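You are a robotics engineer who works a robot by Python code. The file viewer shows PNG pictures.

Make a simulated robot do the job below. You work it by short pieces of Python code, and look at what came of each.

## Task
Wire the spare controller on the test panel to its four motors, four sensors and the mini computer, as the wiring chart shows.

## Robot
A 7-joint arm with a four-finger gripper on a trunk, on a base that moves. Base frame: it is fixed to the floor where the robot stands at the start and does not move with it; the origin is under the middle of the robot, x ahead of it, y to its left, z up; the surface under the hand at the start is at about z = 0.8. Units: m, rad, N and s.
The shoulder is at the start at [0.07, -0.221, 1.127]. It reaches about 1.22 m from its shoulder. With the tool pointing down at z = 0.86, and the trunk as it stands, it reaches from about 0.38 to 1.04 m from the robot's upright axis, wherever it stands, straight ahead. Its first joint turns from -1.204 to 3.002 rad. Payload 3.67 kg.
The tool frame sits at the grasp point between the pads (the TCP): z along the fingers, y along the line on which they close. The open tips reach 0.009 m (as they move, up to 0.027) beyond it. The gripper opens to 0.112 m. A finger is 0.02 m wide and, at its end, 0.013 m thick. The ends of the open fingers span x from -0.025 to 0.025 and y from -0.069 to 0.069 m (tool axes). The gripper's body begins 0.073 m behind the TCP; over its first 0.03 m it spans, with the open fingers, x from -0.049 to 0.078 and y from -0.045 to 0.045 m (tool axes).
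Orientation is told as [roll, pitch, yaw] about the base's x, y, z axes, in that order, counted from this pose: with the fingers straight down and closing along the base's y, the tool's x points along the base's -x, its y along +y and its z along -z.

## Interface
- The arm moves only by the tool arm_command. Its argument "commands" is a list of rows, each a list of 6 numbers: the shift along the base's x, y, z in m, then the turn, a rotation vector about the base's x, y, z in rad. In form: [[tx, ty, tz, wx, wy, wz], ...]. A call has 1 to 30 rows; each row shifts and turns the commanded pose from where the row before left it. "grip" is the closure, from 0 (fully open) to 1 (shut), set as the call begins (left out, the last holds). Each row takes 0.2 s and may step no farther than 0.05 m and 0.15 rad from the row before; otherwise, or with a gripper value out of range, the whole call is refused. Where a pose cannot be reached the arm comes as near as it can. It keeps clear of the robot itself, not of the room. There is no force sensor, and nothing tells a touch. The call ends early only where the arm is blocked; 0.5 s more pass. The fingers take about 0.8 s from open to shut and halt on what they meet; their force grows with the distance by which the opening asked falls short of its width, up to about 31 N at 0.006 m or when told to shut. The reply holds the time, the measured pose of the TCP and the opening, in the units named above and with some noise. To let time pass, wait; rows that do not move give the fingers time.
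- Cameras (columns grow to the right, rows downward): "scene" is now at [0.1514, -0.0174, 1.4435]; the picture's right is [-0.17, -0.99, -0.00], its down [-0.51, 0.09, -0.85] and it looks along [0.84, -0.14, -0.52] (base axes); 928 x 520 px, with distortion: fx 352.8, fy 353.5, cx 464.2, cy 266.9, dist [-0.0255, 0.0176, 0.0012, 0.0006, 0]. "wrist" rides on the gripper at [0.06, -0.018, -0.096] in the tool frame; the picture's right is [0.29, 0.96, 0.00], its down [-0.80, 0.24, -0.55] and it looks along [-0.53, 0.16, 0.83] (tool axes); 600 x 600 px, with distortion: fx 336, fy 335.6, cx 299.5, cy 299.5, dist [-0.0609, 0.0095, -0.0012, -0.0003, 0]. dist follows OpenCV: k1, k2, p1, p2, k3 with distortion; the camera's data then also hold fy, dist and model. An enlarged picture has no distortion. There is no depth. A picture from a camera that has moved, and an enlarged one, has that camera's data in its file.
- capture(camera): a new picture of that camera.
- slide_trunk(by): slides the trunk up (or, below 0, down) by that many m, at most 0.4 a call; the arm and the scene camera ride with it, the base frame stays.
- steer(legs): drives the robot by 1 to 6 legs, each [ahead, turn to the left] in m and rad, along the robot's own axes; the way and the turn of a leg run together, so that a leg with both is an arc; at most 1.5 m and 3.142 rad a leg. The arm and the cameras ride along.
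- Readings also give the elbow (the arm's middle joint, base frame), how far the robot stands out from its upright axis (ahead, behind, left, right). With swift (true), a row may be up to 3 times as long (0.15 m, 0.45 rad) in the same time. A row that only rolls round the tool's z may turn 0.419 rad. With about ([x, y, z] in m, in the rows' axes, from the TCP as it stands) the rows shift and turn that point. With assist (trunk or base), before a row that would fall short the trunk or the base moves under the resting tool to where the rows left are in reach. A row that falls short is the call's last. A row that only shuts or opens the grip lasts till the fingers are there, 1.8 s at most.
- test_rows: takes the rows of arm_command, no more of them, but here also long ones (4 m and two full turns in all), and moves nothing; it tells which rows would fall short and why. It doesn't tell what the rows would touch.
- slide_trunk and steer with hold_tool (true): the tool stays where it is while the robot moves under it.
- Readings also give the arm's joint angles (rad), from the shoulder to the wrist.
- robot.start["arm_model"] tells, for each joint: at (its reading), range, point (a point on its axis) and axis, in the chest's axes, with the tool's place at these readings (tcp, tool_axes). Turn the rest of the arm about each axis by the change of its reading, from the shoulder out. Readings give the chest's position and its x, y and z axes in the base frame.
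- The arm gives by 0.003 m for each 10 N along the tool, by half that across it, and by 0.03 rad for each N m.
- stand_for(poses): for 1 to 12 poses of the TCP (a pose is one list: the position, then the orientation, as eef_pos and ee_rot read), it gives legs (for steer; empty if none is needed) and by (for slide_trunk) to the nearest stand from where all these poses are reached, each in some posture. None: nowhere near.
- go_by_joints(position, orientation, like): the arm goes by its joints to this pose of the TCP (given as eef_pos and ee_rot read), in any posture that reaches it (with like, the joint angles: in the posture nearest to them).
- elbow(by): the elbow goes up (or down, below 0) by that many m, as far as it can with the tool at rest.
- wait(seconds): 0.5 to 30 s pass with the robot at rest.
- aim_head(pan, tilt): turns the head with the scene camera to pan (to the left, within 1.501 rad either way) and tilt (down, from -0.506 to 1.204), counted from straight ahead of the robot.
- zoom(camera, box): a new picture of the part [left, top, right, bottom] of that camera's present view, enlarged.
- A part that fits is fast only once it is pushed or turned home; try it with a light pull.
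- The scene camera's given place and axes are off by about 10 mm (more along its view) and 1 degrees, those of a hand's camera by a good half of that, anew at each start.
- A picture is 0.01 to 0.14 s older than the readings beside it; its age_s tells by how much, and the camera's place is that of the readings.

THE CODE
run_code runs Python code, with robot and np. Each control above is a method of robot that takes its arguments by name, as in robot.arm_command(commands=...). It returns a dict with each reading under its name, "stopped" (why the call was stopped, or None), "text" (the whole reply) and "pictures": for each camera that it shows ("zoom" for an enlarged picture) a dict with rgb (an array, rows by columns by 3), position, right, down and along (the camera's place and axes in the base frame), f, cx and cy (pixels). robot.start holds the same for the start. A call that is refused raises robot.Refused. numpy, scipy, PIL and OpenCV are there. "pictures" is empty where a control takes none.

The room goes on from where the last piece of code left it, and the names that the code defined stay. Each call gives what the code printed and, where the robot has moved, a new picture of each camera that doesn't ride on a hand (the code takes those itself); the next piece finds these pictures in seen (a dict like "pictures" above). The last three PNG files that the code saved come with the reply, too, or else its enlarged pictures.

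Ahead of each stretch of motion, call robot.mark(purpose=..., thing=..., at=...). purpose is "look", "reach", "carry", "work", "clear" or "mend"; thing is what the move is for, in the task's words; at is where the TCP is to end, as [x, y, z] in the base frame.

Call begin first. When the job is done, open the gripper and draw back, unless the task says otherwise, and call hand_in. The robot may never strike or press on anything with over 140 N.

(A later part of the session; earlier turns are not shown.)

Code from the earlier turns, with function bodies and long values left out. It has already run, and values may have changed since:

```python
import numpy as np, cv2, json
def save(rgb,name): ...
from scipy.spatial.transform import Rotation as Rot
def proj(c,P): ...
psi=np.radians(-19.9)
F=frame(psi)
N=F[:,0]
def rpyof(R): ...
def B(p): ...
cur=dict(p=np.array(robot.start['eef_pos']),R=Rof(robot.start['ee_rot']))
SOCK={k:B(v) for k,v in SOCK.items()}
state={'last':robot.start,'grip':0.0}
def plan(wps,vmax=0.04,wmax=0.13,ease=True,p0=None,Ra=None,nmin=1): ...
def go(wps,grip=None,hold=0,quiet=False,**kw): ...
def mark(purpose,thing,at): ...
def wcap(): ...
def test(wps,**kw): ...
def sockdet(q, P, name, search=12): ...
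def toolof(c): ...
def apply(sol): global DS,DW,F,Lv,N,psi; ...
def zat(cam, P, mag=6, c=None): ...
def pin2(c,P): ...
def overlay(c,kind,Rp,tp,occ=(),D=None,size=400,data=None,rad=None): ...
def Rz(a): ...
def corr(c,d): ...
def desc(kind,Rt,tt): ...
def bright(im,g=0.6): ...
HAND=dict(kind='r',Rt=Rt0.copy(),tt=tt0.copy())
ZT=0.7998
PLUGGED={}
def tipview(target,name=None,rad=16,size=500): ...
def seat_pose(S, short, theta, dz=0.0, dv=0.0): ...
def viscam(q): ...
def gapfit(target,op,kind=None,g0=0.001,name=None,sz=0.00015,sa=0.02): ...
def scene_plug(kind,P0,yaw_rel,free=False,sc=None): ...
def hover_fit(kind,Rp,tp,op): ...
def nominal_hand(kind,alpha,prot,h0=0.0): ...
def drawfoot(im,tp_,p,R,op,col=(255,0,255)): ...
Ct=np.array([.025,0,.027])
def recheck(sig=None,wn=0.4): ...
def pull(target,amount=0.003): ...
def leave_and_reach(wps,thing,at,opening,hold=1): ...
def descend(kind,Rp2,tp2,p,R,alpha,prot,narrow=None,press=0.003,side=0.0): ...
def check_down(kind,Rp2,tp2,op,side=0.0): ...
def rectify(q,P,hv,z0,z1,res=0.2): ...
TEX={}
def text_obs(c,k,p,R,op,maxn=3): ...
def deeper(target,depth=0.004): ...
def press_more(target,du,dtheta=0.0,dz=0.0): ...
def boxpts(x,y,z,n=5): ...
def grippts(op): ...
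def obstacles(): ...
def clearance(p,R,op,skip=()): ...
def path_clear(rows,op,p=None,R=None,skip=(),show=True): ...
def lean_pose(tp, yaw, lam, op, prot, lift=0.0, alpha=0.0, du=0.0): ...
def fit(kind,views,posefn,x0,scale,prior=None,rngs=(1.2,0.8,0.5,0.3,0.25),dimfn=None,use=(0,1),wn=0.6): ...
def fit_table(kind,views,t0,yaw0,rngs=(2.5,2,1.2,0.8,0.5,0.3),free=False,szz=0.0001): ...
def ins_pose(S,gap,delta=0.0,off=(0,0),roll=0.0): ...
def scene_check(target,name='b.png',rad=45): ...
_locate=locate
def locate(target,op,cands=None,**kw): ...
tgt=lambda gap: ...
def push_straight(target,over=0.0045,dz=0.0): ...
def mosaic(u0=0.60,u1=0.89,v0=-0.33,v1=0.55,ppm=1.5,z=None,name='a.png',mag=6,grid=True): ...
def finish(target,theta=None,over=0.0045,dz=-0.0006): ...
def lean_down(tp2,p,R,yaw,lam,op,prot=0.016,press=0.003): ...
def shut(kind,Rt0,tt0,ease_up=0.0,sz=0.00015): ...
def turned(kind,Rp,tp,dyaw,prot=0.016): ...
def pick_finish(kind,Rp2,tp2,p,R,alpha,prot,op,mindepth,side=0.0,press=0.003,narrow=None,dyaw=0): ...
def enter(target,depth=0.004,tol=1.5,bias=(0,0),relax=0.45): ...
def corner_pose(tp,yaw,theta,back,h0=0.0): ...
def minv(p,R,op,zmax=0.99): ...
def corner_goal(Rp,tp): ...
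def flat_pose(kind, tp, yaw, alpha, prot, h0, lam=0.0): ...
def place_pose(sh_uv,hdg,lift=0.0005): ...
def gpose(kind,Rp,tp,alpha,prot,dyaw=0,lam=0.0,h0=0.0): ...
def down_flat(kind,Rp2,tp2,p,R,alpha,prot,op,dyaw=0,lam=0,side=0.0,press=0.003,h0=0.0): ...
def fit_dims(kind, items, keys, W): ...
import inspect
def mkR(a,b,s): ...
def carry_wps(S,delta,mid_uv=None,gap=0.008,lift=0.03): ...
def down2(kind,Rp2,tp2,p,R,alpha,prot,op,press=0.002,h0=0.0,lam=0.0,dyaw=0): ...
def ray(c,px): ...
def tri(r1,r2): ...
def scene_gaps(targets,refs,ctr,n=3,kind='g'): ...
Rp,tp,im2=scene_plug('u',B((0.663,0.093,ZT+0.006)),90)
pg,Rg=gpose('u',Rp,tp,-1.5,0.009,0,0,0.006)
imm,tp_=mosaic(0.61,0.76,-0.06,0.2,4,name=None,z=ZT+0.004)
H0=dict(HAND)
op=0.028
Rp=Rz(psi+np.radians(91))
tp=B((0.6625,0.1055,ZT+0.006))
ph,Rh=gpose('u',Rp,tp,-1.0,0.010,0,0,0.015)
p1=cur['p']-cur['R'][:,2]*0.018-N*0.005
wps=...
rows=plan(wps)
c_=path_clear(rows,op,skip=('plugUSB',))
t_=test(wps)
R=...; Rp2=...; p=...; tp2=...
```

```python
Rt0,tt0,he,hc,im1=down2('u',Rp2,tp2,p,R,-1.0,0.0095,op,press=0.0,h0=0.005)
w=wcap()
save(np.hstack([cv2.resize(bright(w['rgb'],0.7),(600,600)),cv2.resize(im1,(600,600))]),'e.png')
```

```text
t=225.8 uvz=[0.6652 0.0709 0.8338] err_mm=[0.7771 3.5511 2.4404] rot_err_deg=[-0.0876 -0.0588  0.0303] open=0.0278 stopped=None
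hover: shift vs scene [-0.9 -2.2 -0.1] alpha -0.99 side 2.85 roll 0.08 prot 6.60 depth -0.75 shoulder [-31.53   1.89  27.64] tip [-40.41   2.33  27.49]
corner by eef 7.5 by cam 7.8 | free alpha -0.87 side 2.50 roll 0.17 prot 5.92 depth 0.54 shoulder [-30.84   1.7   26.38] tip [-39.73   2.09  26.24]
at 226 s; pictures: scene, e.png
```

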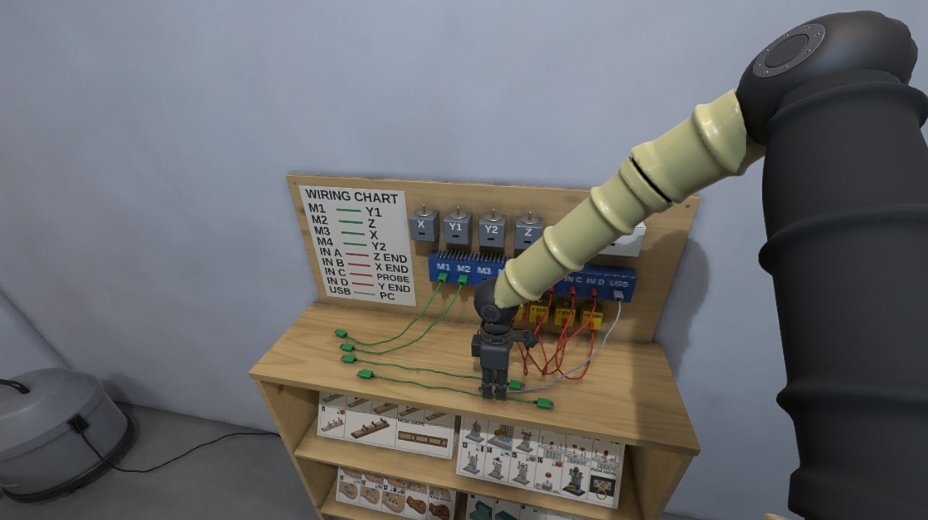

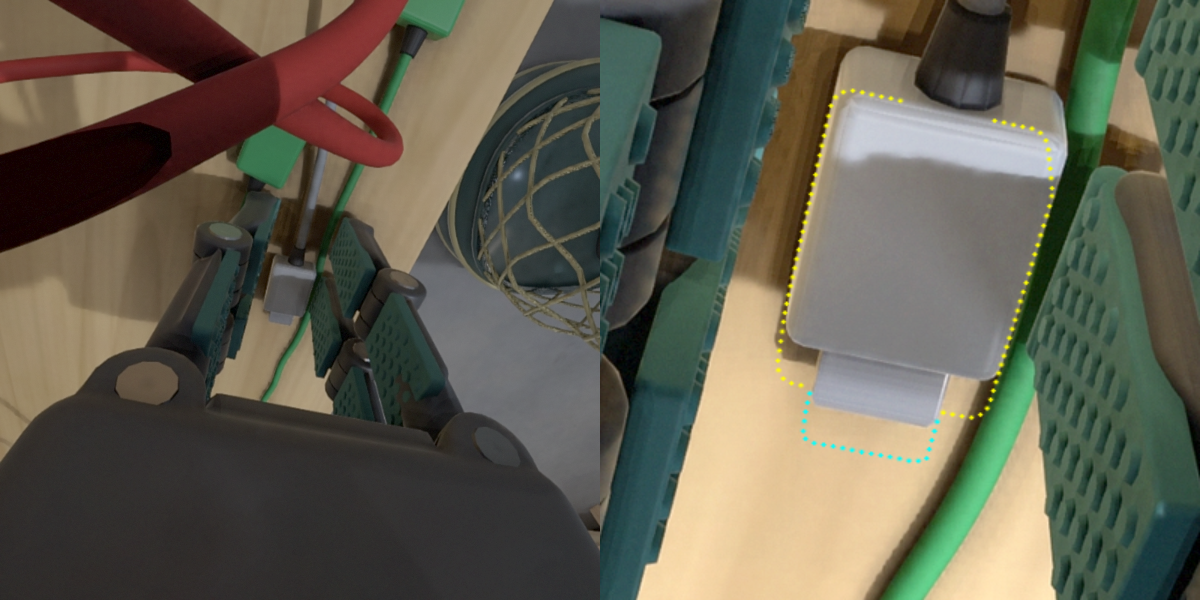

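```python
Rp3,tp3,p,R,im1=hover_fit('u',Rp2,tp2-Rp2[:,0]*0.006,op)
print(tp3@F,p@F)
z=robot.zoom(camera='wrist',box=[190,120,410,340])['pictures']['zoom']['rgb']
q=zat('scene',B((0.68,0.04,0.84)),6)
save(np.hstack([cv2.resize(im1,(520,520)),cv2.resize(bright(z,0.7),(520,520)),cv2.resize(bright(q['rgb'],0.7),(928,520))]),'e.png')
```

```text
hover: shift vs scene [-0.5 -0.6 -0. ] alpha -1.00 side 2.07 roll 0.13 prot 2.15 depth -0.65 shoulder [-27.1    1.55  27.62] tip [-35.99   1.87  27.46]
[0.6619 0.0978 0.806 ] [0.664  0.0713 0.8341]
at 226 s; pictures: e.png
```

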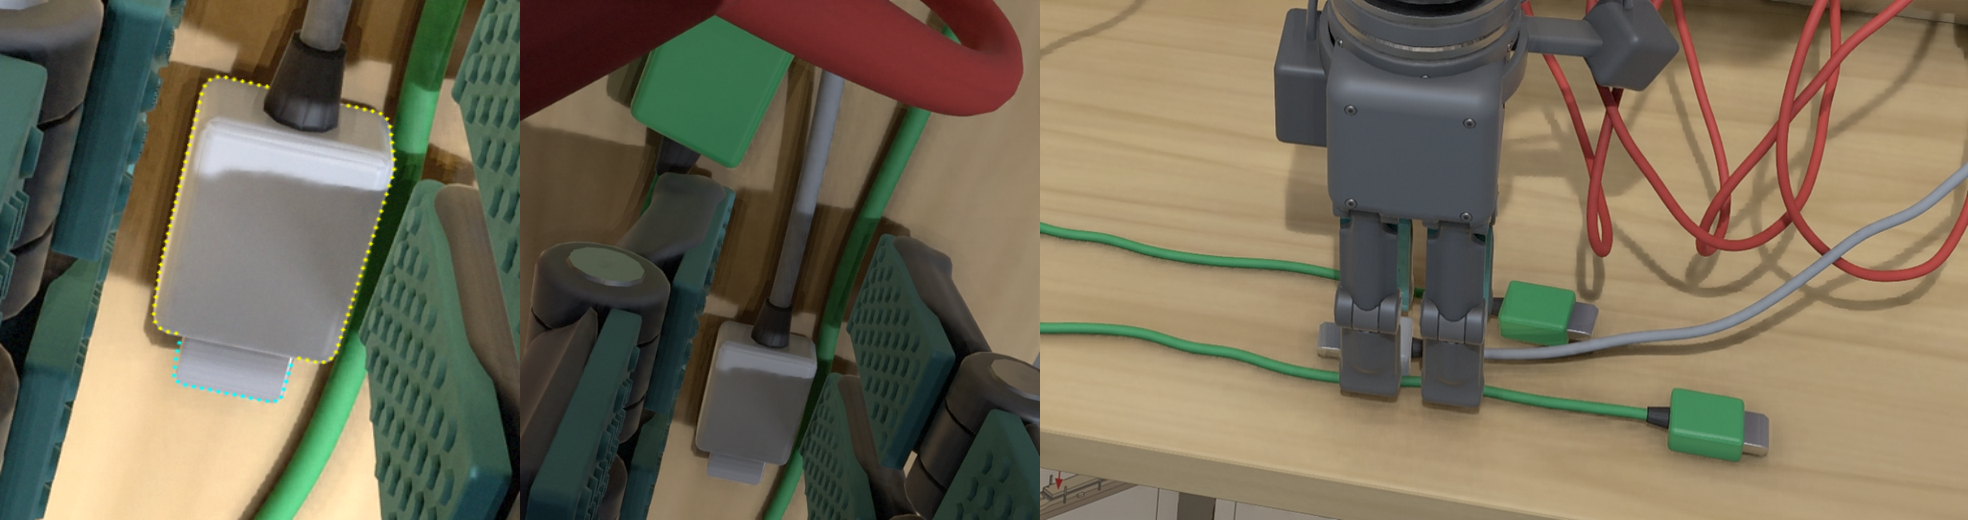

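```python
op=0.0245
r=go([(cur['p']+F@np.array([-0.0025,-0.005,0.0005]),cur['R'],0.003)],grip=1-op/0.112,hold=1,ease=False)
Rp4,tp4,p,R,im1=hover_fit('u',Rp3,tp3,op)
print('corner',(np.array(r['eef_pos'])+R@Ct)[2]-ZT,(p+R@Ct)[2]-ZT)
z=robot.zoom(camera='wrist',box=[190,120,410,340])['pictures']['zoom']['rgb']
q=zat('scene',B((0.68,0.04,0.84)),6)
save(np.hstack([cv2.resize(im1,(520,520)),cv2.resize(bright(z,0.7),(520,520)),cv2.resize(bright(q['rgb'],0.7),(928,520))]),'e.png')
```

```text
t=226.5 uvz=[0.6631 0.0635 0.8318] err_mm=[ 1.1288  1.1561 -0.0596] rot_err_deg=[-0.0876 -0.0588  0.0303] open=0.0249 stopped=None
hover: shift vs scene [ 0.1  0.6 -0.1] alpha -1.11 side 2.43 roll 0.03 prot 9.00 depth 1.42 shoulder [-34.04  -1.47  25.41] tip [-42.93  -1.09  25.24]
corner 0.005494220829021179 0.0056206448979221335
at 227 s; pictures: scene, e.png
```

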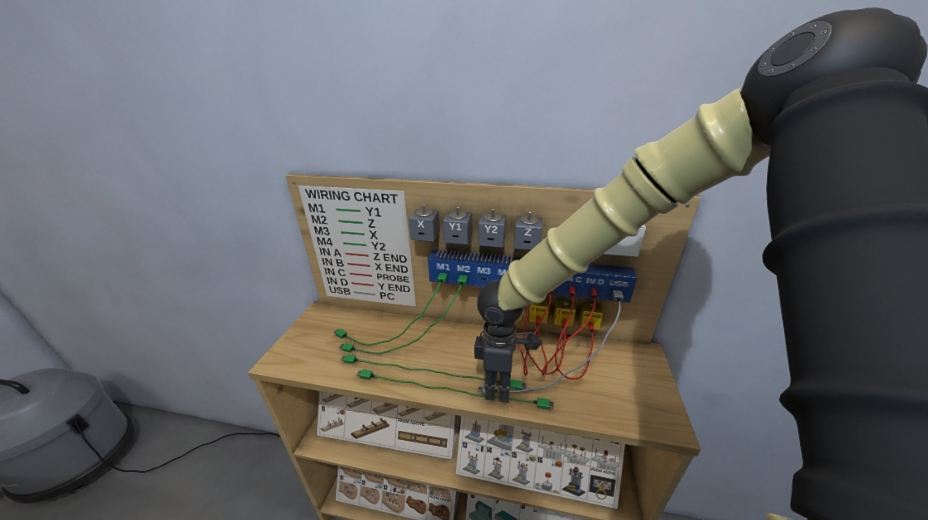

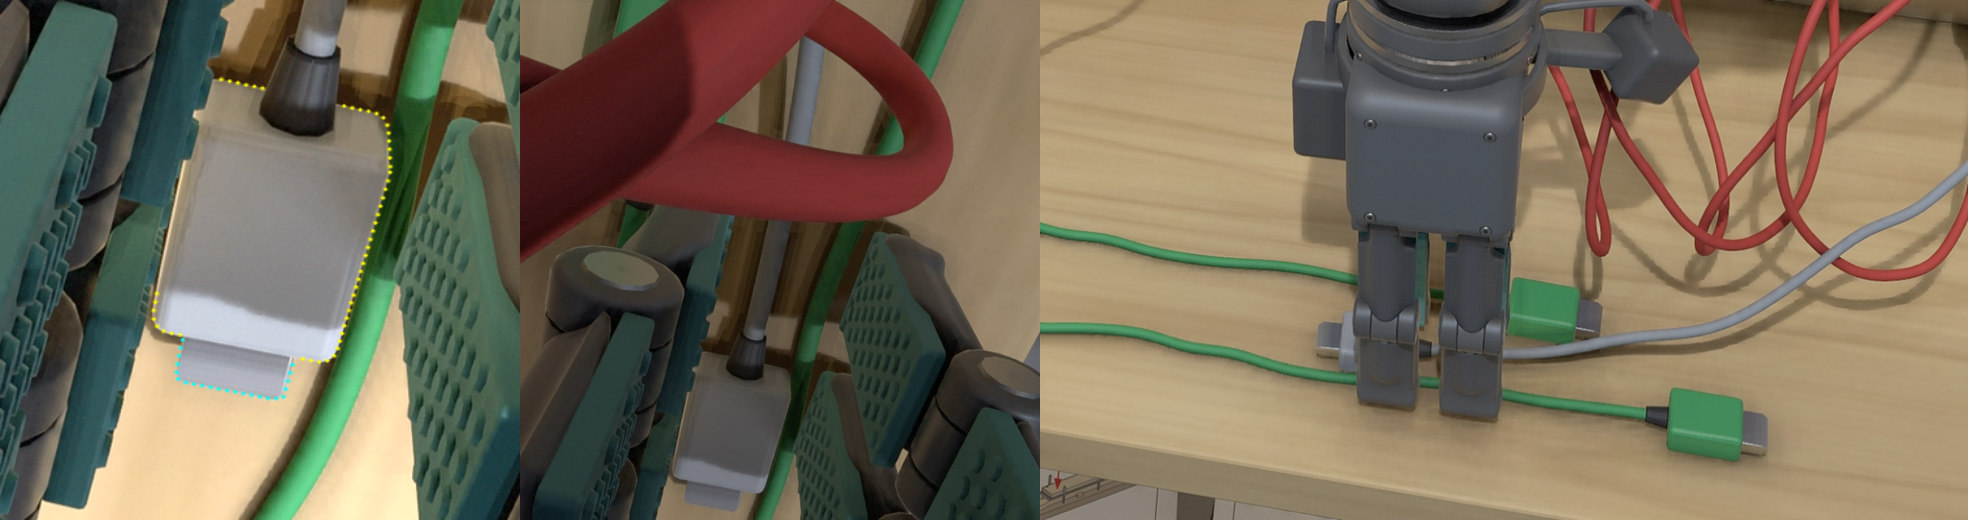

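```python
Rn,tn=nominal_hand('u',-1.05,0.009,0.0058); print('nominal',desc('u',Rn,tn))
im=shut('u',Rn,tn,ease_up=0.0006,sz=0.0005)
z=robot.zoom(camera='wrist',box=[190,120,410,340])['pictures']['zoom']['rgb']
save(np.hstack([cv2.resize(im,(520,520)),cv2.resize(bright(z,0.7),(520,520))]),'e.png')
```

```text
nominal alpha -1.05 side 0.00 roll 0.00 prot 9.00 depth 1.09 shoulder [-33.98   0.    25.74] tip [-42.88   0.    25.58]
t=227.1 uvz=[0.6633 0.0636 0.8317] err_mm=[ 1.315   1.2292 -0.7596] rot_err_deg=[-0.0886 -0.0016  0.0292] open=0.0199 stopped=None
held: alpha -0.36 side -0.18 roll 0.49 prot 9.25 depth 1.46 shoulder [-34.24  -0.27  25.48] tip [-43.14  -0.3   25.43]
at 227 s; pictures: scene, e.png
```

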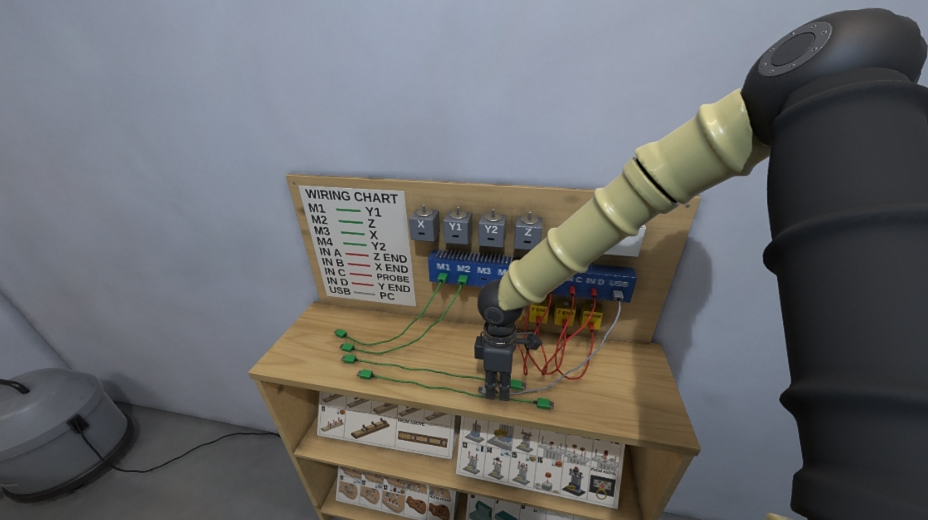

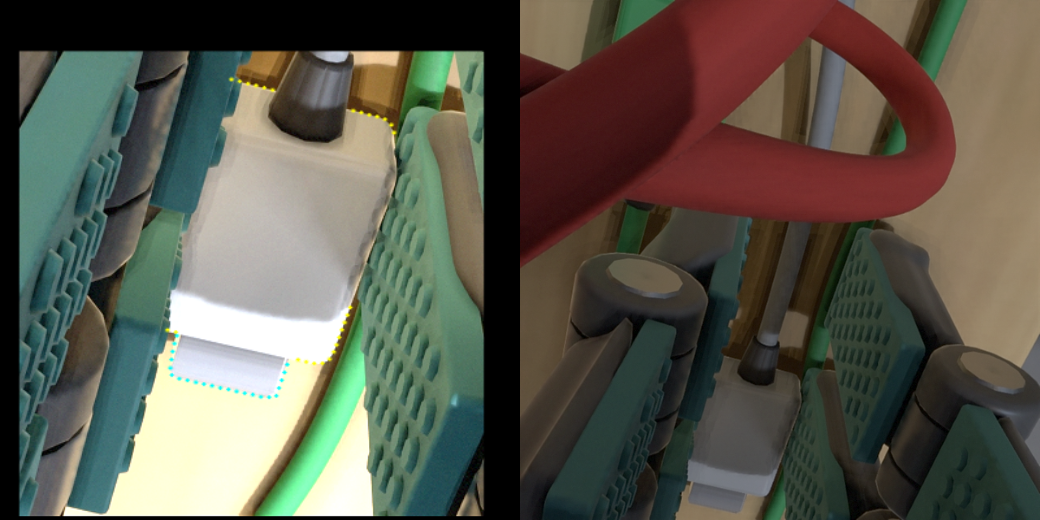

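```python
S=SOCK['PC']
pi_,Ri=ins_pose(S,0.008,0.5); pa=pi_-N*0.025; print(cur['p']@F,pa@F,np.degrees(rpyof(Ri)))
wps=[(cur['p']+np.array([0,0,0.022])-N*0.010,mkR(cur['R'],Ri,0.0),0.016),
     (B((0.62,0.035,0.93)),mkR(cur['R'],Ri,0.3),0.03),
     (B((0.64,-0.07,1.07)),mkR(cur['R'],Ri,0.78),0.04),(pa,Ri,0.03),(pi_,Ri,0.01)]
rows=plan(wps); print(len(rows)); c_=path_clear(rows,0.02); t_=test(wps); print(t_)
if c_>0.003 and 'every' in t_:
    mark('carry','grey plug to PC',pi_)
    go(wps,hold=1)
    locate('PC',HAND['op'],verbose=True)
    w=wcap()
    save(np.hstack([cv2.resize(bright(w['rgb'],0.7),(500,500)),cv2.resize(tipview('PC'),(500,500))]),'e.png')
```

```text
[0.662  0.0623 0.8325] [ 0.7642 -0.1435  1.1279] [  0.4903  -0.1436 -21.234 ]
20
min clearance 26.1 mm fingers-PC at row 19/20; end 26.1 fingers-PC
every row is in reach
t=231.7 uvz=[ 0.7897 -0.1431  1.128 ] err_mm=[0.4342 0.4154 0.1091] rot_err_deg=[-0.0893  0.0289 -0.2521] open=0.0199 stopped=None
Traceback (most recent call last):
  File "code138", line 10, in <module>
    locate('PC',HAND['op'],verbose=True)
    ~~~~~~^^^^^^^^^^^^^^^^^^^^^^^^^^^^^^
  File "code67", line 5, in locate
    return _locate(target,op,cands=cands,**kw)
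  File "code54", line 52, in locate
    if verbose and ok: print('sock',k,round(s_,2),((hit(q,uv,SOCK[k],N)-SOCK[k])@F*1000).round(2))
                                                    ~~~^^^^^^^^^^^^^^^^
  File "code3", line 23, in hit
    return o+(t[...,None]*r if r.ndim==2 else t*r)
                               ^^^^^^
AttributeError: 'tuple' object has no attribute 'ndim'
at 232 s; pictures: scene, 1426_zoom.png, 1427_zoom.png
```

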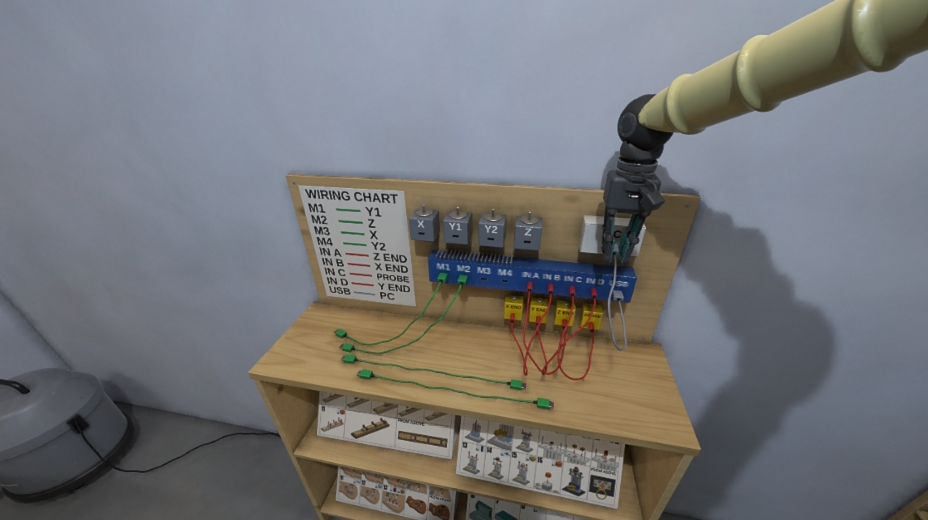

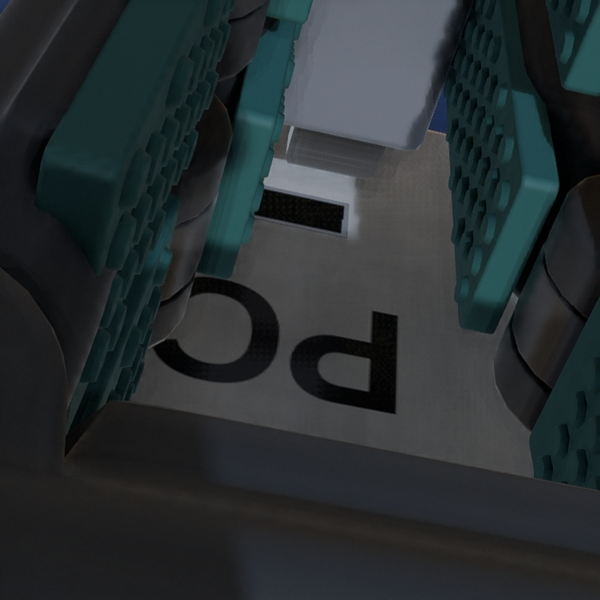

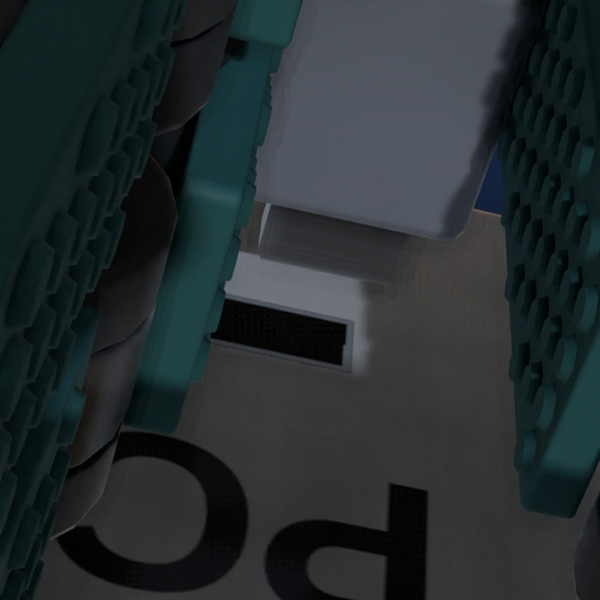

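```python
import linecache
src=''.join(linecache.getlines('code3'))
exec(src[src.index('def ray('):src.index('def proj(')]); exec(src[src.index('def tri('):src.index('s0=robot')])
locate('PC',HAND['op'],verbose=True)
Rt,tt=recheck()
print([ (t.shape,(off@F*1000).round(1)) for t,off in TEX['PC'][1]])
I,G,uv,ok=rectify(viscam(zat('wrist',S+np.array([0,0,0.015]),4)),S,26,-8,40)
sq=corr(zat('scene',S,6),DS)
save(np.hstack([cv2.resize(tipview('PC'),(500,500)),cv2.resize(bright(I,0.6),(542,500)),cv2.resize(TEX['PC'][0],(500,500)) if TEX['PC'][0].ndim==3 else np.zeros((500,10,3),np.uint8)]).astype(np.uint8),'e.png')
```

```text
sock PC 0.84 [-0.  -2.1  4.5]
locate PC: used PC (max res 0.3) | tip rel [-8.25  1.86 -0.19] up/left/roll [ 0.55 -0.18 -0.11] | vs cmd [-0.27  2.05 -0.23]
recheck: tip moved [-0.01 -0.11  0.07] alpha -2.02 side -1.79 roll -2.39 prot 9.29 depth 0.85 shoulder [-34.26  -0.13  25.81] tip [-43.15  -0.41  25.5 ]
[((51, 46), array([-0. , 17.5, 13. ])), ((51, 46), array([ 0. , 14.5, 31. ])), ((51, 46), array([ 0. , 14.5, 28. ])), ((51, 46), array([ 0. , 14.5, 19. ])), ((51, 46), array([ 0. , 14.5, 13. ])), ((51, 46), array([-0. , 11.5, 31. ])), ((51, 46), array([-0. , 11.5, 28. ])), ((51, 46), array([-0. , 11.5, 25. ])), ((51, 46), array([-0. , 11.5, 22. ])), ((51, 46), array([-0. , 11.5, 19. ])), ((51, 46), array([-0. , 11.5, 13. ])), ((51, 46), array([ 0. ,  8.5, 31. ])), ((51, 46), array([ 0. ,  8.5, 28. ])), ((51, 46), array([ 0. ,  8.5, 25. ])), ((51, 46), array([ 0. ,  8.5, 22. ])), ((51, 46), array([ 0. ,  8.5, 19. ])), ((51, 46), array([ 0. ,  8.5, 13. ])), ((51, 46), array([ 0. ,  5.5, 31. ])), ((51, 46), array([ 0. ,  5.5, 28. ])), ((51, 46), array([ 0. ,  5.5, 25. ])), ((51, 46), array([ 0. ,  5.5, 22. ])), ((51, 46), array([-0. ,  2.5, 31. ])), ((51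, 46), array([-0. ,  2.5, 28. ])), ((51, 46), array([-0. ,  2.5, 25. ])), ((51, 46), array([-0. ,  2.5, 22. ])), ((51, 46), array([-0. ,  2.5, 19. ])), ((51, 46), array([ 0. , -0.5, 31. ])), ((51, 46), array([ 0. , -0.5, 28. ])), ((51, 46), array([-0. , -3.5, 28. ])), ((51, 46), array([-0. , -3.5, 19. ])), ((51, 46), array([ 0. , -6.5, 28. ])), ((51, 46), array([ 0. , -6.5, 25. ])), ((51, 46), array([ 0. , -6.5, 22. ])), ((51, 46), array([ 0. , -6.5, 19. ])), ((51, 46), array([ -0. , -12.5,  25. ])), ((51, 46), array([ -0. , -12.5,  22. ])), ((51, 46), array([  0. , -15.5,  25. ])), ((51, 46), array([  0. , -15.5,  22. ])), ((51, 46), array([  0. , -15.5,  19. ]))]
at 232 s; pictures: e.png
```

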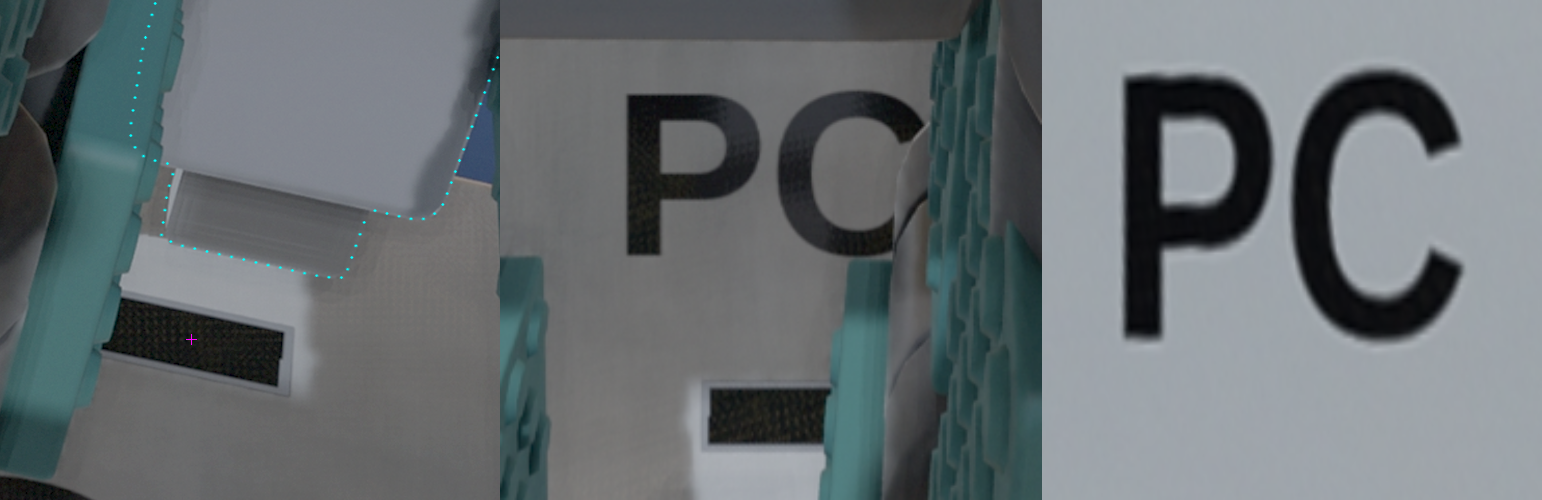

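```python
s_=inspect.getsource(text_obs).replace("m=17","m=state.get('m',17)").replace("maxn=3","maxn=None").replace("return out[:maxn]","return out[:maxn or state.get('maxn',3)]")
exec(s_)
state['m']=32; state['maxn']=40
c=wcap(); p,R=toolof(c); print('cam-based',p@F,'eef',np.array(state['last']['eef_pos'])@F,'cmd',cur['p']@F)
obs=text_obs(c,'PC',p,R,0.02)
for mx,P,uv,q,dd in obs: print(round(mx,2),((P-S)@F*1000).round(1),dd.round(2))
for k in ('USB','D','C','B','A','Z','Y2'):
    o=text_obs(c,k,p,R,0.02,3)
    for mx,P,uv,q,dd in o: print(k,round(mx,2),((P-SOCK[k])@F*1000).round(1),dd.round(2))
save(cv2.resize(bright(c['rgb'],0.6),(900,900)),'e.png')
```

```text
cam-based [ 0.7911 -0.1432  1.1296] eef [ 0.7897 -0.1431  1.128 ] cmd [ 0.7892 -0.1435  1.1279]
1.0 [ 0.  14.5 31. ] [-0.   -3.23  3.37]
0.99 [-0.  11.5 31. ] [ 0.   -3.24  3.36]
0.99 [ 0.  14.5 19. ] [ 0.   -3.22  3.8 ]
0.99 [-0.  11.5 22. ] [ 0.   -3.22  3.69]
0.99 [ 0.  14.5 28. ] [-0.   -3.24  3.42]
0.99 [ 0.  14.5 13. ] [ 0.   -3.21  3.9 ]
0.99 [ 0.   8.5 19. ] [ 0.   -3.18  3.73]
0.99 [-0.  11.5 19. ] [ 0.   -3.22  3.74]
0.99 [ 0.   5.5 22. ] [-0.   -2.82  3.64]
0.99 [-0.  11.5 13. ] [ 0.   -3.21  3.9 ]
0.99 [ 0.  -0.5 31. ] [-0.   -2.73  3.57]
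0.99 [ 0.   8.5 22. ] [ 0.   -3.12  3.73]
0.99 [ 0.   2.5 22. ] [-0.   -2.76  3.6 ]
0.99 [ 0.   2.5 19. ] [ 0.   -2.75  3.59]
0.99 [ 0.   5.5 31. ] [-0.   -2.79  3.37]
0.98 [-0.  -3.5 28. ] [-0.   -2.62  3.37]
0.98 [ 0.   2.5 31. ] [ 0.   -2.74  3.46]
0.98 [-0.  11.5 25. ] [ 0.   -3.23  3.58]
0.98 [-0.  11.5 28. ] [ 0.   -3.24  3.43]
0.98 [ 0.  17.5 13. ] [ 0.   -3.27  3.9 ]
0.98 [ 0.   8.5 13. ] [ 0.   -3.18  3.94]
0.98 [ 0.  -6.5 22. ] [ 0.   -2.55  3.92]
0.98 [ 0.   8.5 31. ] [-0.   -3.05  3.34]
0.98 [ 0.   2.5 25. ] [ 0.   -2.74  3.54]
0.98 [ 0.  -0.5 28. ] [-0.   -2.68  3.39]
0.98 [ 0.   2.5 28. ] [ 0.   -2.72  3.48]
0.98 [ 0.  -6.5 25. ] [-0.   -2.56  3.36]
0.98 [ 0.   5.5 25. ] [-0.   -2.76  3.55]
0.97 [ 0.   5.5 28. ] [-0.   -2.76  3.45]
0.97 [ 0.  -6.5 28. ] [ 0.   -2.55  3.32]
0.97 [ 0.   8.5 25. ] [ 0.   -3.04  3.59]
0.97 [ 0.   8.5 28. ] [ 0.   -3.02  3.43]
0.97 [-0.  -3.5 19. ] [ 0.   -2.63  3.86]
0.92 [ 0.  -6.5 19. ] [ 0.   -2.43  3.96]
D 0.99 [ 0.  17.5 16. ] [-0.   -2.19  4.6 ]
D 0.99 [ 0.  14.5 16. ] [-0.   -2.15  4.62]
D 0.98 [-0.  11.5 16. ] [-0.   -2.11  4.59]
B 0.99 [ 0.  14.5 28. ] [ 0.   -3.88  4.22]
B 0.99 [ 0.  17.5 16. ] [ 0.   -3.89  4.38]
B 0.98 [ 0.  14.5 16. ] [-0.   -3.86  4.4 ]
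A 0.99 [ 0.  -9.5 28. ] [-0.   -4.24  4.19]
A 0.99 [ 0.   2.5 16. ] [ 0.   -4.44  4.4 ]
A 0.99 [  0.  -12.5  28. ] [-0.   -4.22  4.19]
at 232 s; pictures: e.png
```

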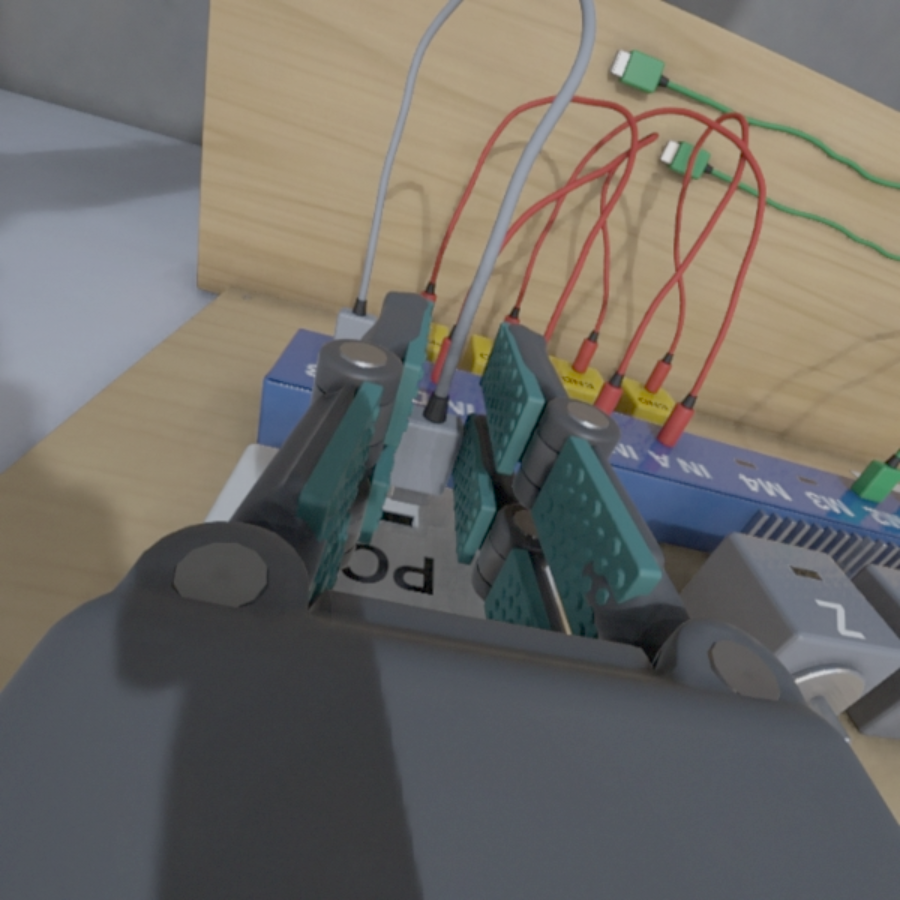

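```python
state['maxn']=10
for cands in (['PC'],['PC','D','C','B','A']):
    locate('PC',HAND['op'],cands=cands,usetarget=False)
I,G,uv,ok=rectify(viscam(zat('wrist',S+np.array([0,0,0.0]),6)),S,12,-8,8); I=cv2.resize(bright(I,0.6),None,fx=6,fy=6); h_,w_=I.shape[:2]
cv2.drawMarker(I,(w_//2,h_//2),(255,0,255),0,30); 
for sx in(-1,1):
    for sy in(-1,1): cv2.drawMarker(I,(int(w_/2+sx*6.4*30),int(h_/2+sy*2.6*30)),(0,255,0),0,14)
save(np.hstack([cv2.resize(tipview('PC'),(h_,h_)),I]),'e.png')
```

```text
locate PC: used pc pc pc pc pc pc pc pc pc pc (max res 1.0) | tip rel [-8.92  2.61  0.82] up/left/roll [ 0.55 -0.18 -0.11] | vs cmd [-0.94  2.79  0.78]
locate PC: used pc pc pc pc pc pc pc pc pc pc d d d d d d d d d b b b b b b b (max res 39.4) | tip rel [-9.56  2.22  1.66] up/left/roll [ 1.21 -0.34 -0.45] | vs cmd [-1.87  2.68  1.12]
at 232 s; pictures: e.png
```

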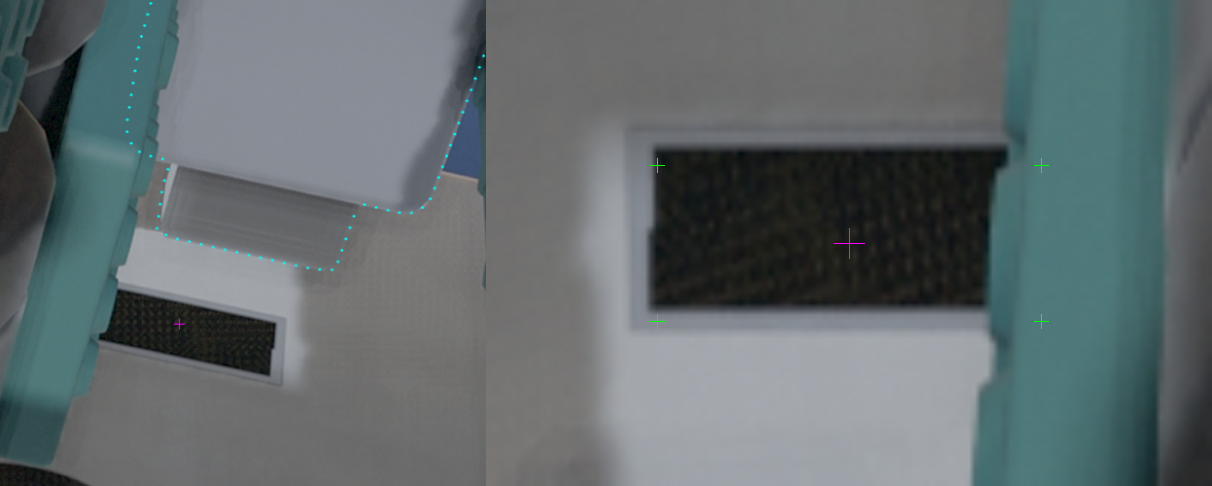

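```python
s_=inspect.getsource(_locate).replace("def locate(","def _locate(").replace("x[:3]/0.001,x[3:]/0.0012","x[:3]/state.get('sp',0.001),x[3:]/0.0012")
exec(s_)
state['maxn']=40
for sp in (0.001,0.002,0.005):
    state['sp']=sp; locate('PC',HAND['op'],usetarget=False)
state['sp']=0.001
locate('PC',HAND['op'],usetarget=False)
I,G,uv,ok=rectify(viscam(zat('wrist',S+np.array([0,0,0.0]),6)),S,12,-8,8); I=cv2.resize(bright(I,0.6),None,fx=6,fy=6); h_,w_=I.shape[:2]
cv2.drawMarker(I,(w_//2,h_//2),(255,0,255),0,30); 
for sx in(-1,1):
    for sy in(-1,1): cv2.drawMarker(I,(int(w_/2+sx*6.4*30),int(h_/2+sy*2.6*30)),(0,255,0),0,14)
save(I,'e.png')
```

```text
locate PC: used pc pc pc pc pc pc pc pc pc pc pc pc pc pc pc pc pc pc pc pc pc pc pc pc pc pc pc pc pc pc pc pc pc pc (max res 1.0) | tip rel [-9.91  2.33  1.75] up/left/roll [ 0.56 -0.18 -0.1 ] | vs cmd [-1.93  2.5   1.71]
locate PC: used pc pc pc pc pc pc pc pc pc pc pc pc pc pc pc pc pc pc pc pc pc pc pc pc pc pc pc pc pc pc pc pc pc pc (max res 1.0) | tip rel [-10.09   2.29   1.93] up/left/roll [ 0.57 -0.18 -0.1 ] | vs cmd [-2.12  2.48  1.87]
locate PC: used pc pc pc pc pc pc pc pc pc pc pc pc pc pc pc pc pc pc pc pc pc pc pc pc pc pc pc pc pc pc pc pc pc pc (max res 1.0) | tip rel [-10.22   2.27   2.04] up/left/roll [ 0.57 -0.19 -0.1 ] | vs cmd [-2.25  2.46  1.99]
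locate PC: used pc pc pc pc pc pc pc pc pc pc pc pc pc pc pc pc pc pc pc pc pc pc pc pc pc pc pc pc pc pc pc pc pc pc (max res 1.0) | tip rel [-9.9   2.33  1.75] up/left/roll [ 0.56 -0.18 -0.1 ] | vs cmd [-1.93  2.51  1.7 ]
at 232 s; pictures: e.png
```

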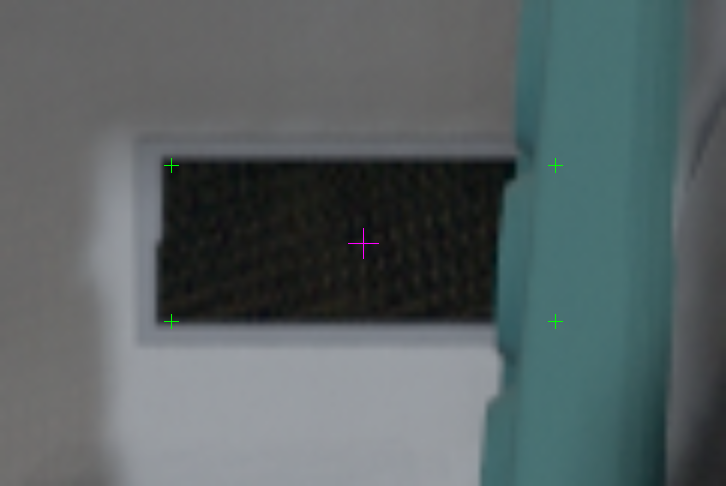

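```python
def enter(target,depth=0.004,tol=1.5,bias=(0,0),relax=0.45,ut=False):
    for it in range(2):
        L=state['loc']; le=(L['rel'][1:]-np.array(bias))/1000; gap=-L['rel'][0]/1000
        off=((L['p']-cur['p'])@F)[1:]; lat=np.hypot(*le)*1000
        if gap>0.005: le=le-relax*(off-np.array(state.get('off0',[0.0004,0.0009])))
        tg=lambda d:cur['p']+F@np.array([d+gap,-le[0],-le[1]])
        if it==0 and lat>tol:
            go([(tg(-0.003),cur['R'],0.003)],hold=1,ease=False,quiet=True); locate(target,HAND['op'],usetarget=ut)
        else:
            mid=max(-0.002,-gap+0.0015)
            go([(tg(mid),cur['R'],0.003),(tg(depth),cur['R'],0.003)],hold=1,ease=False,quiet=True); locate(target,HAND['op'],usetarget=False); break
    L=state['loc']; return (L['rel'][0]>1.6 and np.hypot(*L['rel'][1:])<1.4),cv2.resize(tipview(target),(500,500))
s_=s_.replace("' '.join(o[0] for o in obs)","' '.join(f'{k}*{[o[0] for o in obs].count(k)}' for k in dict.fromkeys(o[0] for o in obs))"); exec(s_)
state['off0']=[0.002,0.0015]
mark('work','grey plug into PC',cur['p']+N*0.022)
ok,im=enter('PC',0.005)
print(ok, state['last']['opening'])
g,im2=gapfit('PC',HAND['op'],g0=0.006)
save(np.hstack([im,im2]),'e.png')
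```

```text
locate PC: used pc*31 (max res 1.0) | tip rel [-3.77 -1.2  -0.64] up/left/roll [ 0.41 -0.15 -0.08] | vs cmd [-2.63  1.06  1.08]
locate PC: used pc*16 (max res 1.1) | tip rel [ 3.58  0.35 -0.24] up/left/roll [ 0.03 -0.07 -0.11] | vs cmd [-3.88  1.36  1.13]
True 0.0199
gap PC: 5.41 mm  v,z [0.3  0.02] rot [-0.3 -0.4  0.3] sd 0.17 | hand: alpha -0.67 side 0.25 roll 0.68 prot 9.17 depth 1.67 shoulder [-34.15  -0.34  25.22] tip [-43.05  -0.3   25.12]
at 234 s; pictures: scene, e.png
```

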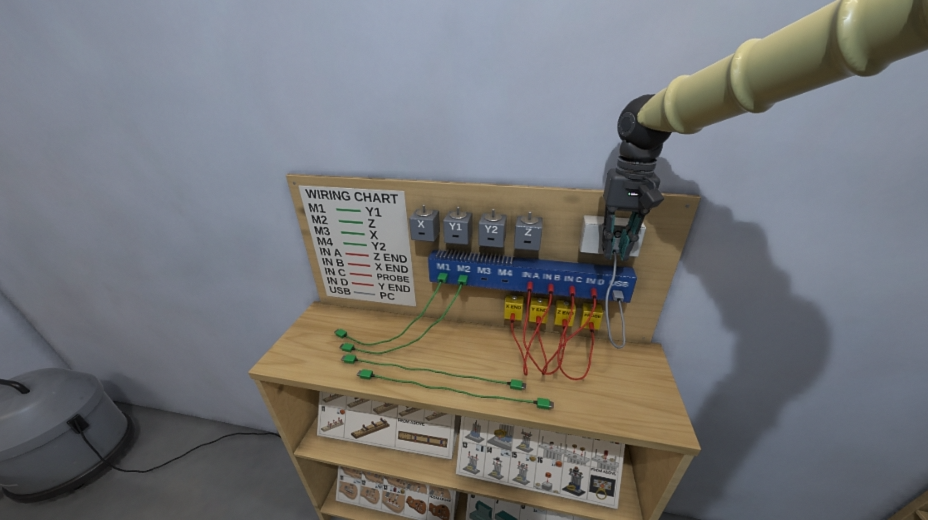

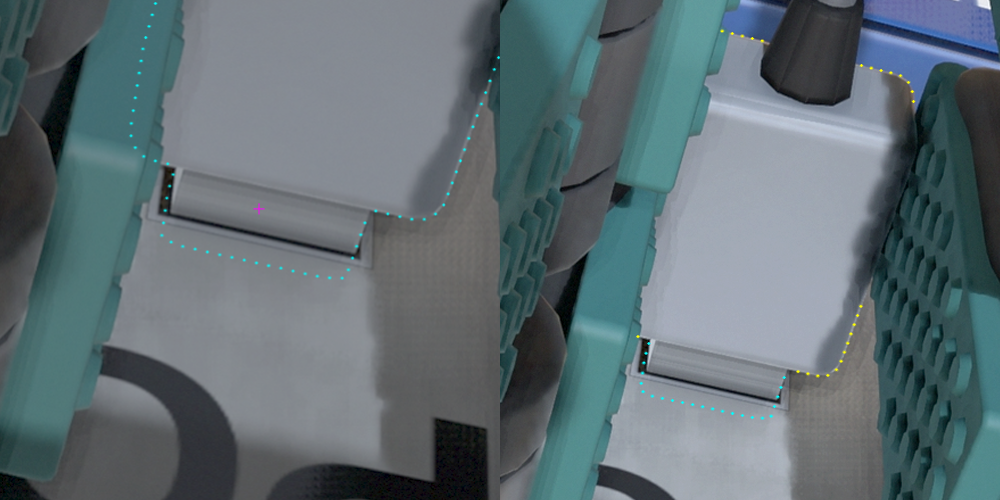

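```python
def pull(target,amount=0.003,off=0.0):
    L=state['loc']; defl=(L['p']-cur['p'])@N-off
    mark('work',f'plug in {target}, light pull',L['p'])
    go([(cur['p']+N*(defl-amount),cur['R'],0.003)],hold=2,ease=False)
    locate(target,HAND['op'],usetarget=False); return gapfit(target,HAND['op'])
g,im=push_straight('PC',0.0105)
print(state['last']['opening'], (np.array(state['last']['eef_pos'])-cur['p'])@F*1000, np.degrees(np.array(state['last']['ee_rot'])-rpyof(cur['R'])))
ims=[im]
if g<0.00025:
    g2,im2=pull('PC',0.003,-0.0023); ims.append(im2)
save(np.hstack(ims),'e.png')
```

```text
locate PC: used pc*7 (max res 0.4) | tip rel [ 9.64  0.47 -0.62] up/left/roll [-0.51 -0.18  0.  ] | vs cmd [-9.51  1.87  0.91]
gap PC: -0.49 mm  v,z [0.29 0.02] rot [-0.3 -0.1 -0.4] sd 0.17 | hand: alpha -0.96 side -0.38 roll 0.79 prot 9.02 depth 1.92 shoulder [-33.98  -0.47  24.93] tip [-42.88  -0.53  24.78]
0.0199 [-5.7149  0.6485  0.1821] [-0.032   0.9457 -0.3665]
t=236.7 uvz=[ 0.8104 -0.1451  1.1268] err_mm=[ 3.8229 -0.3683 -0.3179] rot_err_deg=[ 0.1405 -0.3719 -0.1938] open=0.0199 stopped=None
locate PC: used pc*8 (max res 1.8) | tip rel [10.2   0.65 -1.09] up/left/roll [ 0.87 -0.05  0.08] | vs cmd [ 0.64  1.93 -0.6 ]
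gap PC: -0.40 mm  v,z [0.27 0.01] rot [-0.3  0.1 -0.2] sd 0.19 | hand: alpha 0.58 side -0.36 roll 0.91 prot 8.33 depth 2.84 shoulder [-33.35  -0.65  24.24] tip [-42.25  -0.71  24.33]
at 237 s; pictures: scene, e.png
```

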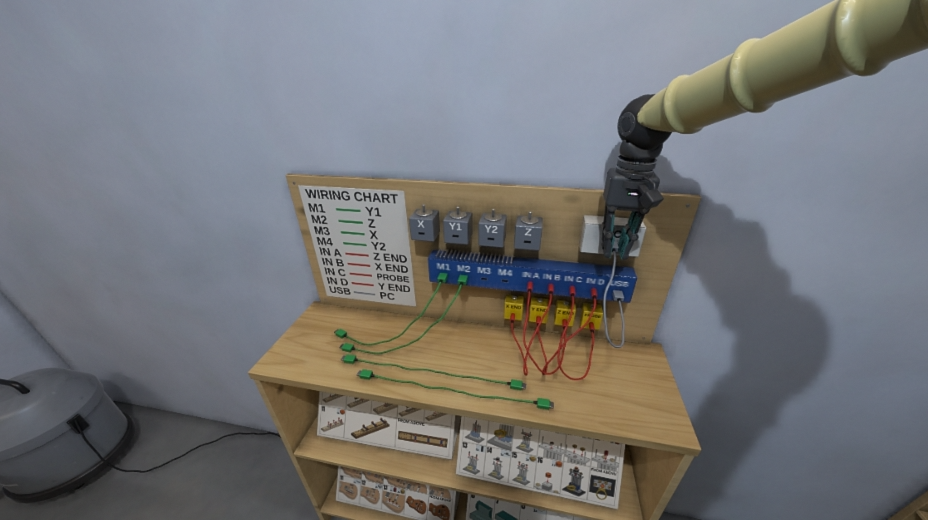

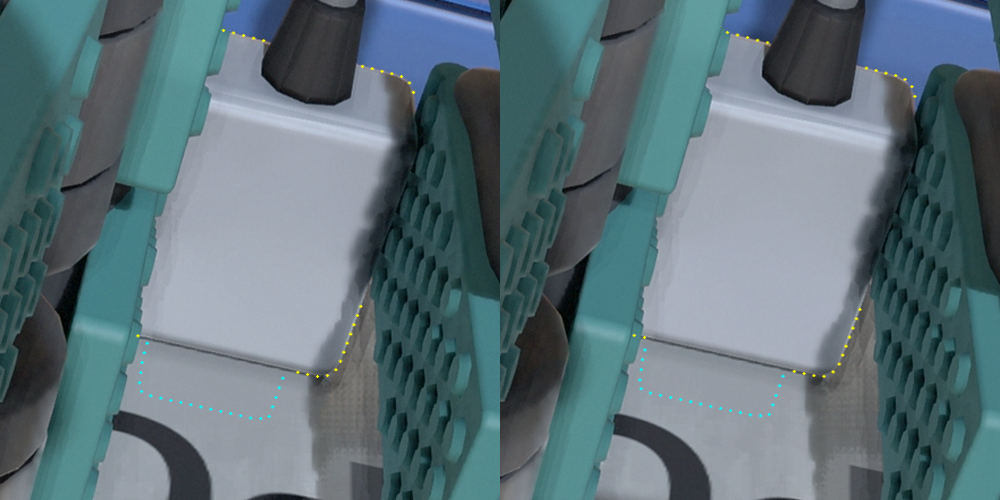

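```python
PLUGGED['PC']='uL'; state['m']=22; state['maxn']=4; state['off0']=[0.0010,0.0010]
im,tp_=mosaic(0.60,0.89,-0.30,0.58,1.5,name='a.png')
Rp,tp,im2=scene_plug('g',B((0.688,0.024,ZT+0.006)),-93)
# red cables in 3D by carving the two views
cw=viscam(wcap()); cs=corr(zat('scene',B((0.74,-0.04,0.89)),4),DS)
def redmask(c):
    f=c['rgb'].astype(float); return (f[...,0]>1.7*f[...,1])&(f[...,0]>1.7*f[...,2])&(f[...,0]>50)
U,V,Z_=np.meshgrid(np.arange(0.64,0.81,0.002),np.arange(-0.17,0.08,0.002),np.arange(0.81,0.99,0.002),indexing='ij'); G=np.c_[U.ravel(),V.ravel(),Z_.ravel()]; Gb=G@F.T
keep=np.ones(len(G),bool)
for c in (cw,cs):
    m=cv2.dilate(redmask(c).astype(np.uint8),np.ones((2,2),np.uint8))>0; uv=np.round(proj(c,Gb[keep])).astype(int); okk=(uv[:,0]>=0)&(uv[:,1]>=0)&(uv[:,0]<m.shape[1])&(uv[:,1]<m.shape[0])
    k2=np.zeros(len(uv),bool); k2[okk]=m[uv[okk,1],uv[okk,0]]; keep[np.where(keep)[0][~k2]]=False
RED=G[keep]; print(len(RED))
pg,Rg=gpose('g',Rp,tp,10.3,0.0147)
def views(pts,poses,op,name):
    A=np.full((600,1500,3),255,np.uint8); k=2500
    fn=[lambda P:(int((0.14-P[1])*k)%750,int((0.84-P[0])*k)),lambda P:(750+int((0.14-P[1])*k)%750,int((1.02-P[2])*k))]
    for pz,Rz_ in poses:
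        for nm,q in grippts(op).items():
            if nm=='wrist': continue
            for P in (q@Rz_.T+pz)@F:
                for f in fn: cv2.circle(A,f(P),1,(90,90,90),-1)
    for P in pts:
        col=tuple(int(x) for x in cv2.applyColorMap(np.uint8([[np.clip((P[2]-0.82)/0.16,0,1)*255]]),cv2.COLORMAP_JET)[0,0][::-1])
        for f in fn: cv2.circle(A,f(P),2,col,-1)
    for v in np.arange(-0.15,0.14,0.05):
        for o in (0,750): cv2.putText(A,f'{v:.2f}',(o+int((0.14-v)*k)-15,590),0,0.4,(0,0,0),1)
    for u in np.arange(0.65,0.84,0.05): cv2.putText(A,f'u{u:.2f}',(2,int((0.84-u)*k)),0,0.4,(0,0,0),1)
    for z in np.arange(0.8,1.01,0.05): cv2.putText(A,f'z{z:.2f}',(752,int((1.02-z)*k)),0,0.4,(0,0,0),1)
    save(A,name)
views(RED,[(pg,Rg)],0.028,'e.png'); save(im2,'b.png')
```

```text
plug shoulder [0.6895 0.0127 0.8058] yaw -91.9
26000
at 237 s; pictures: a.png, e.png, b.png
```

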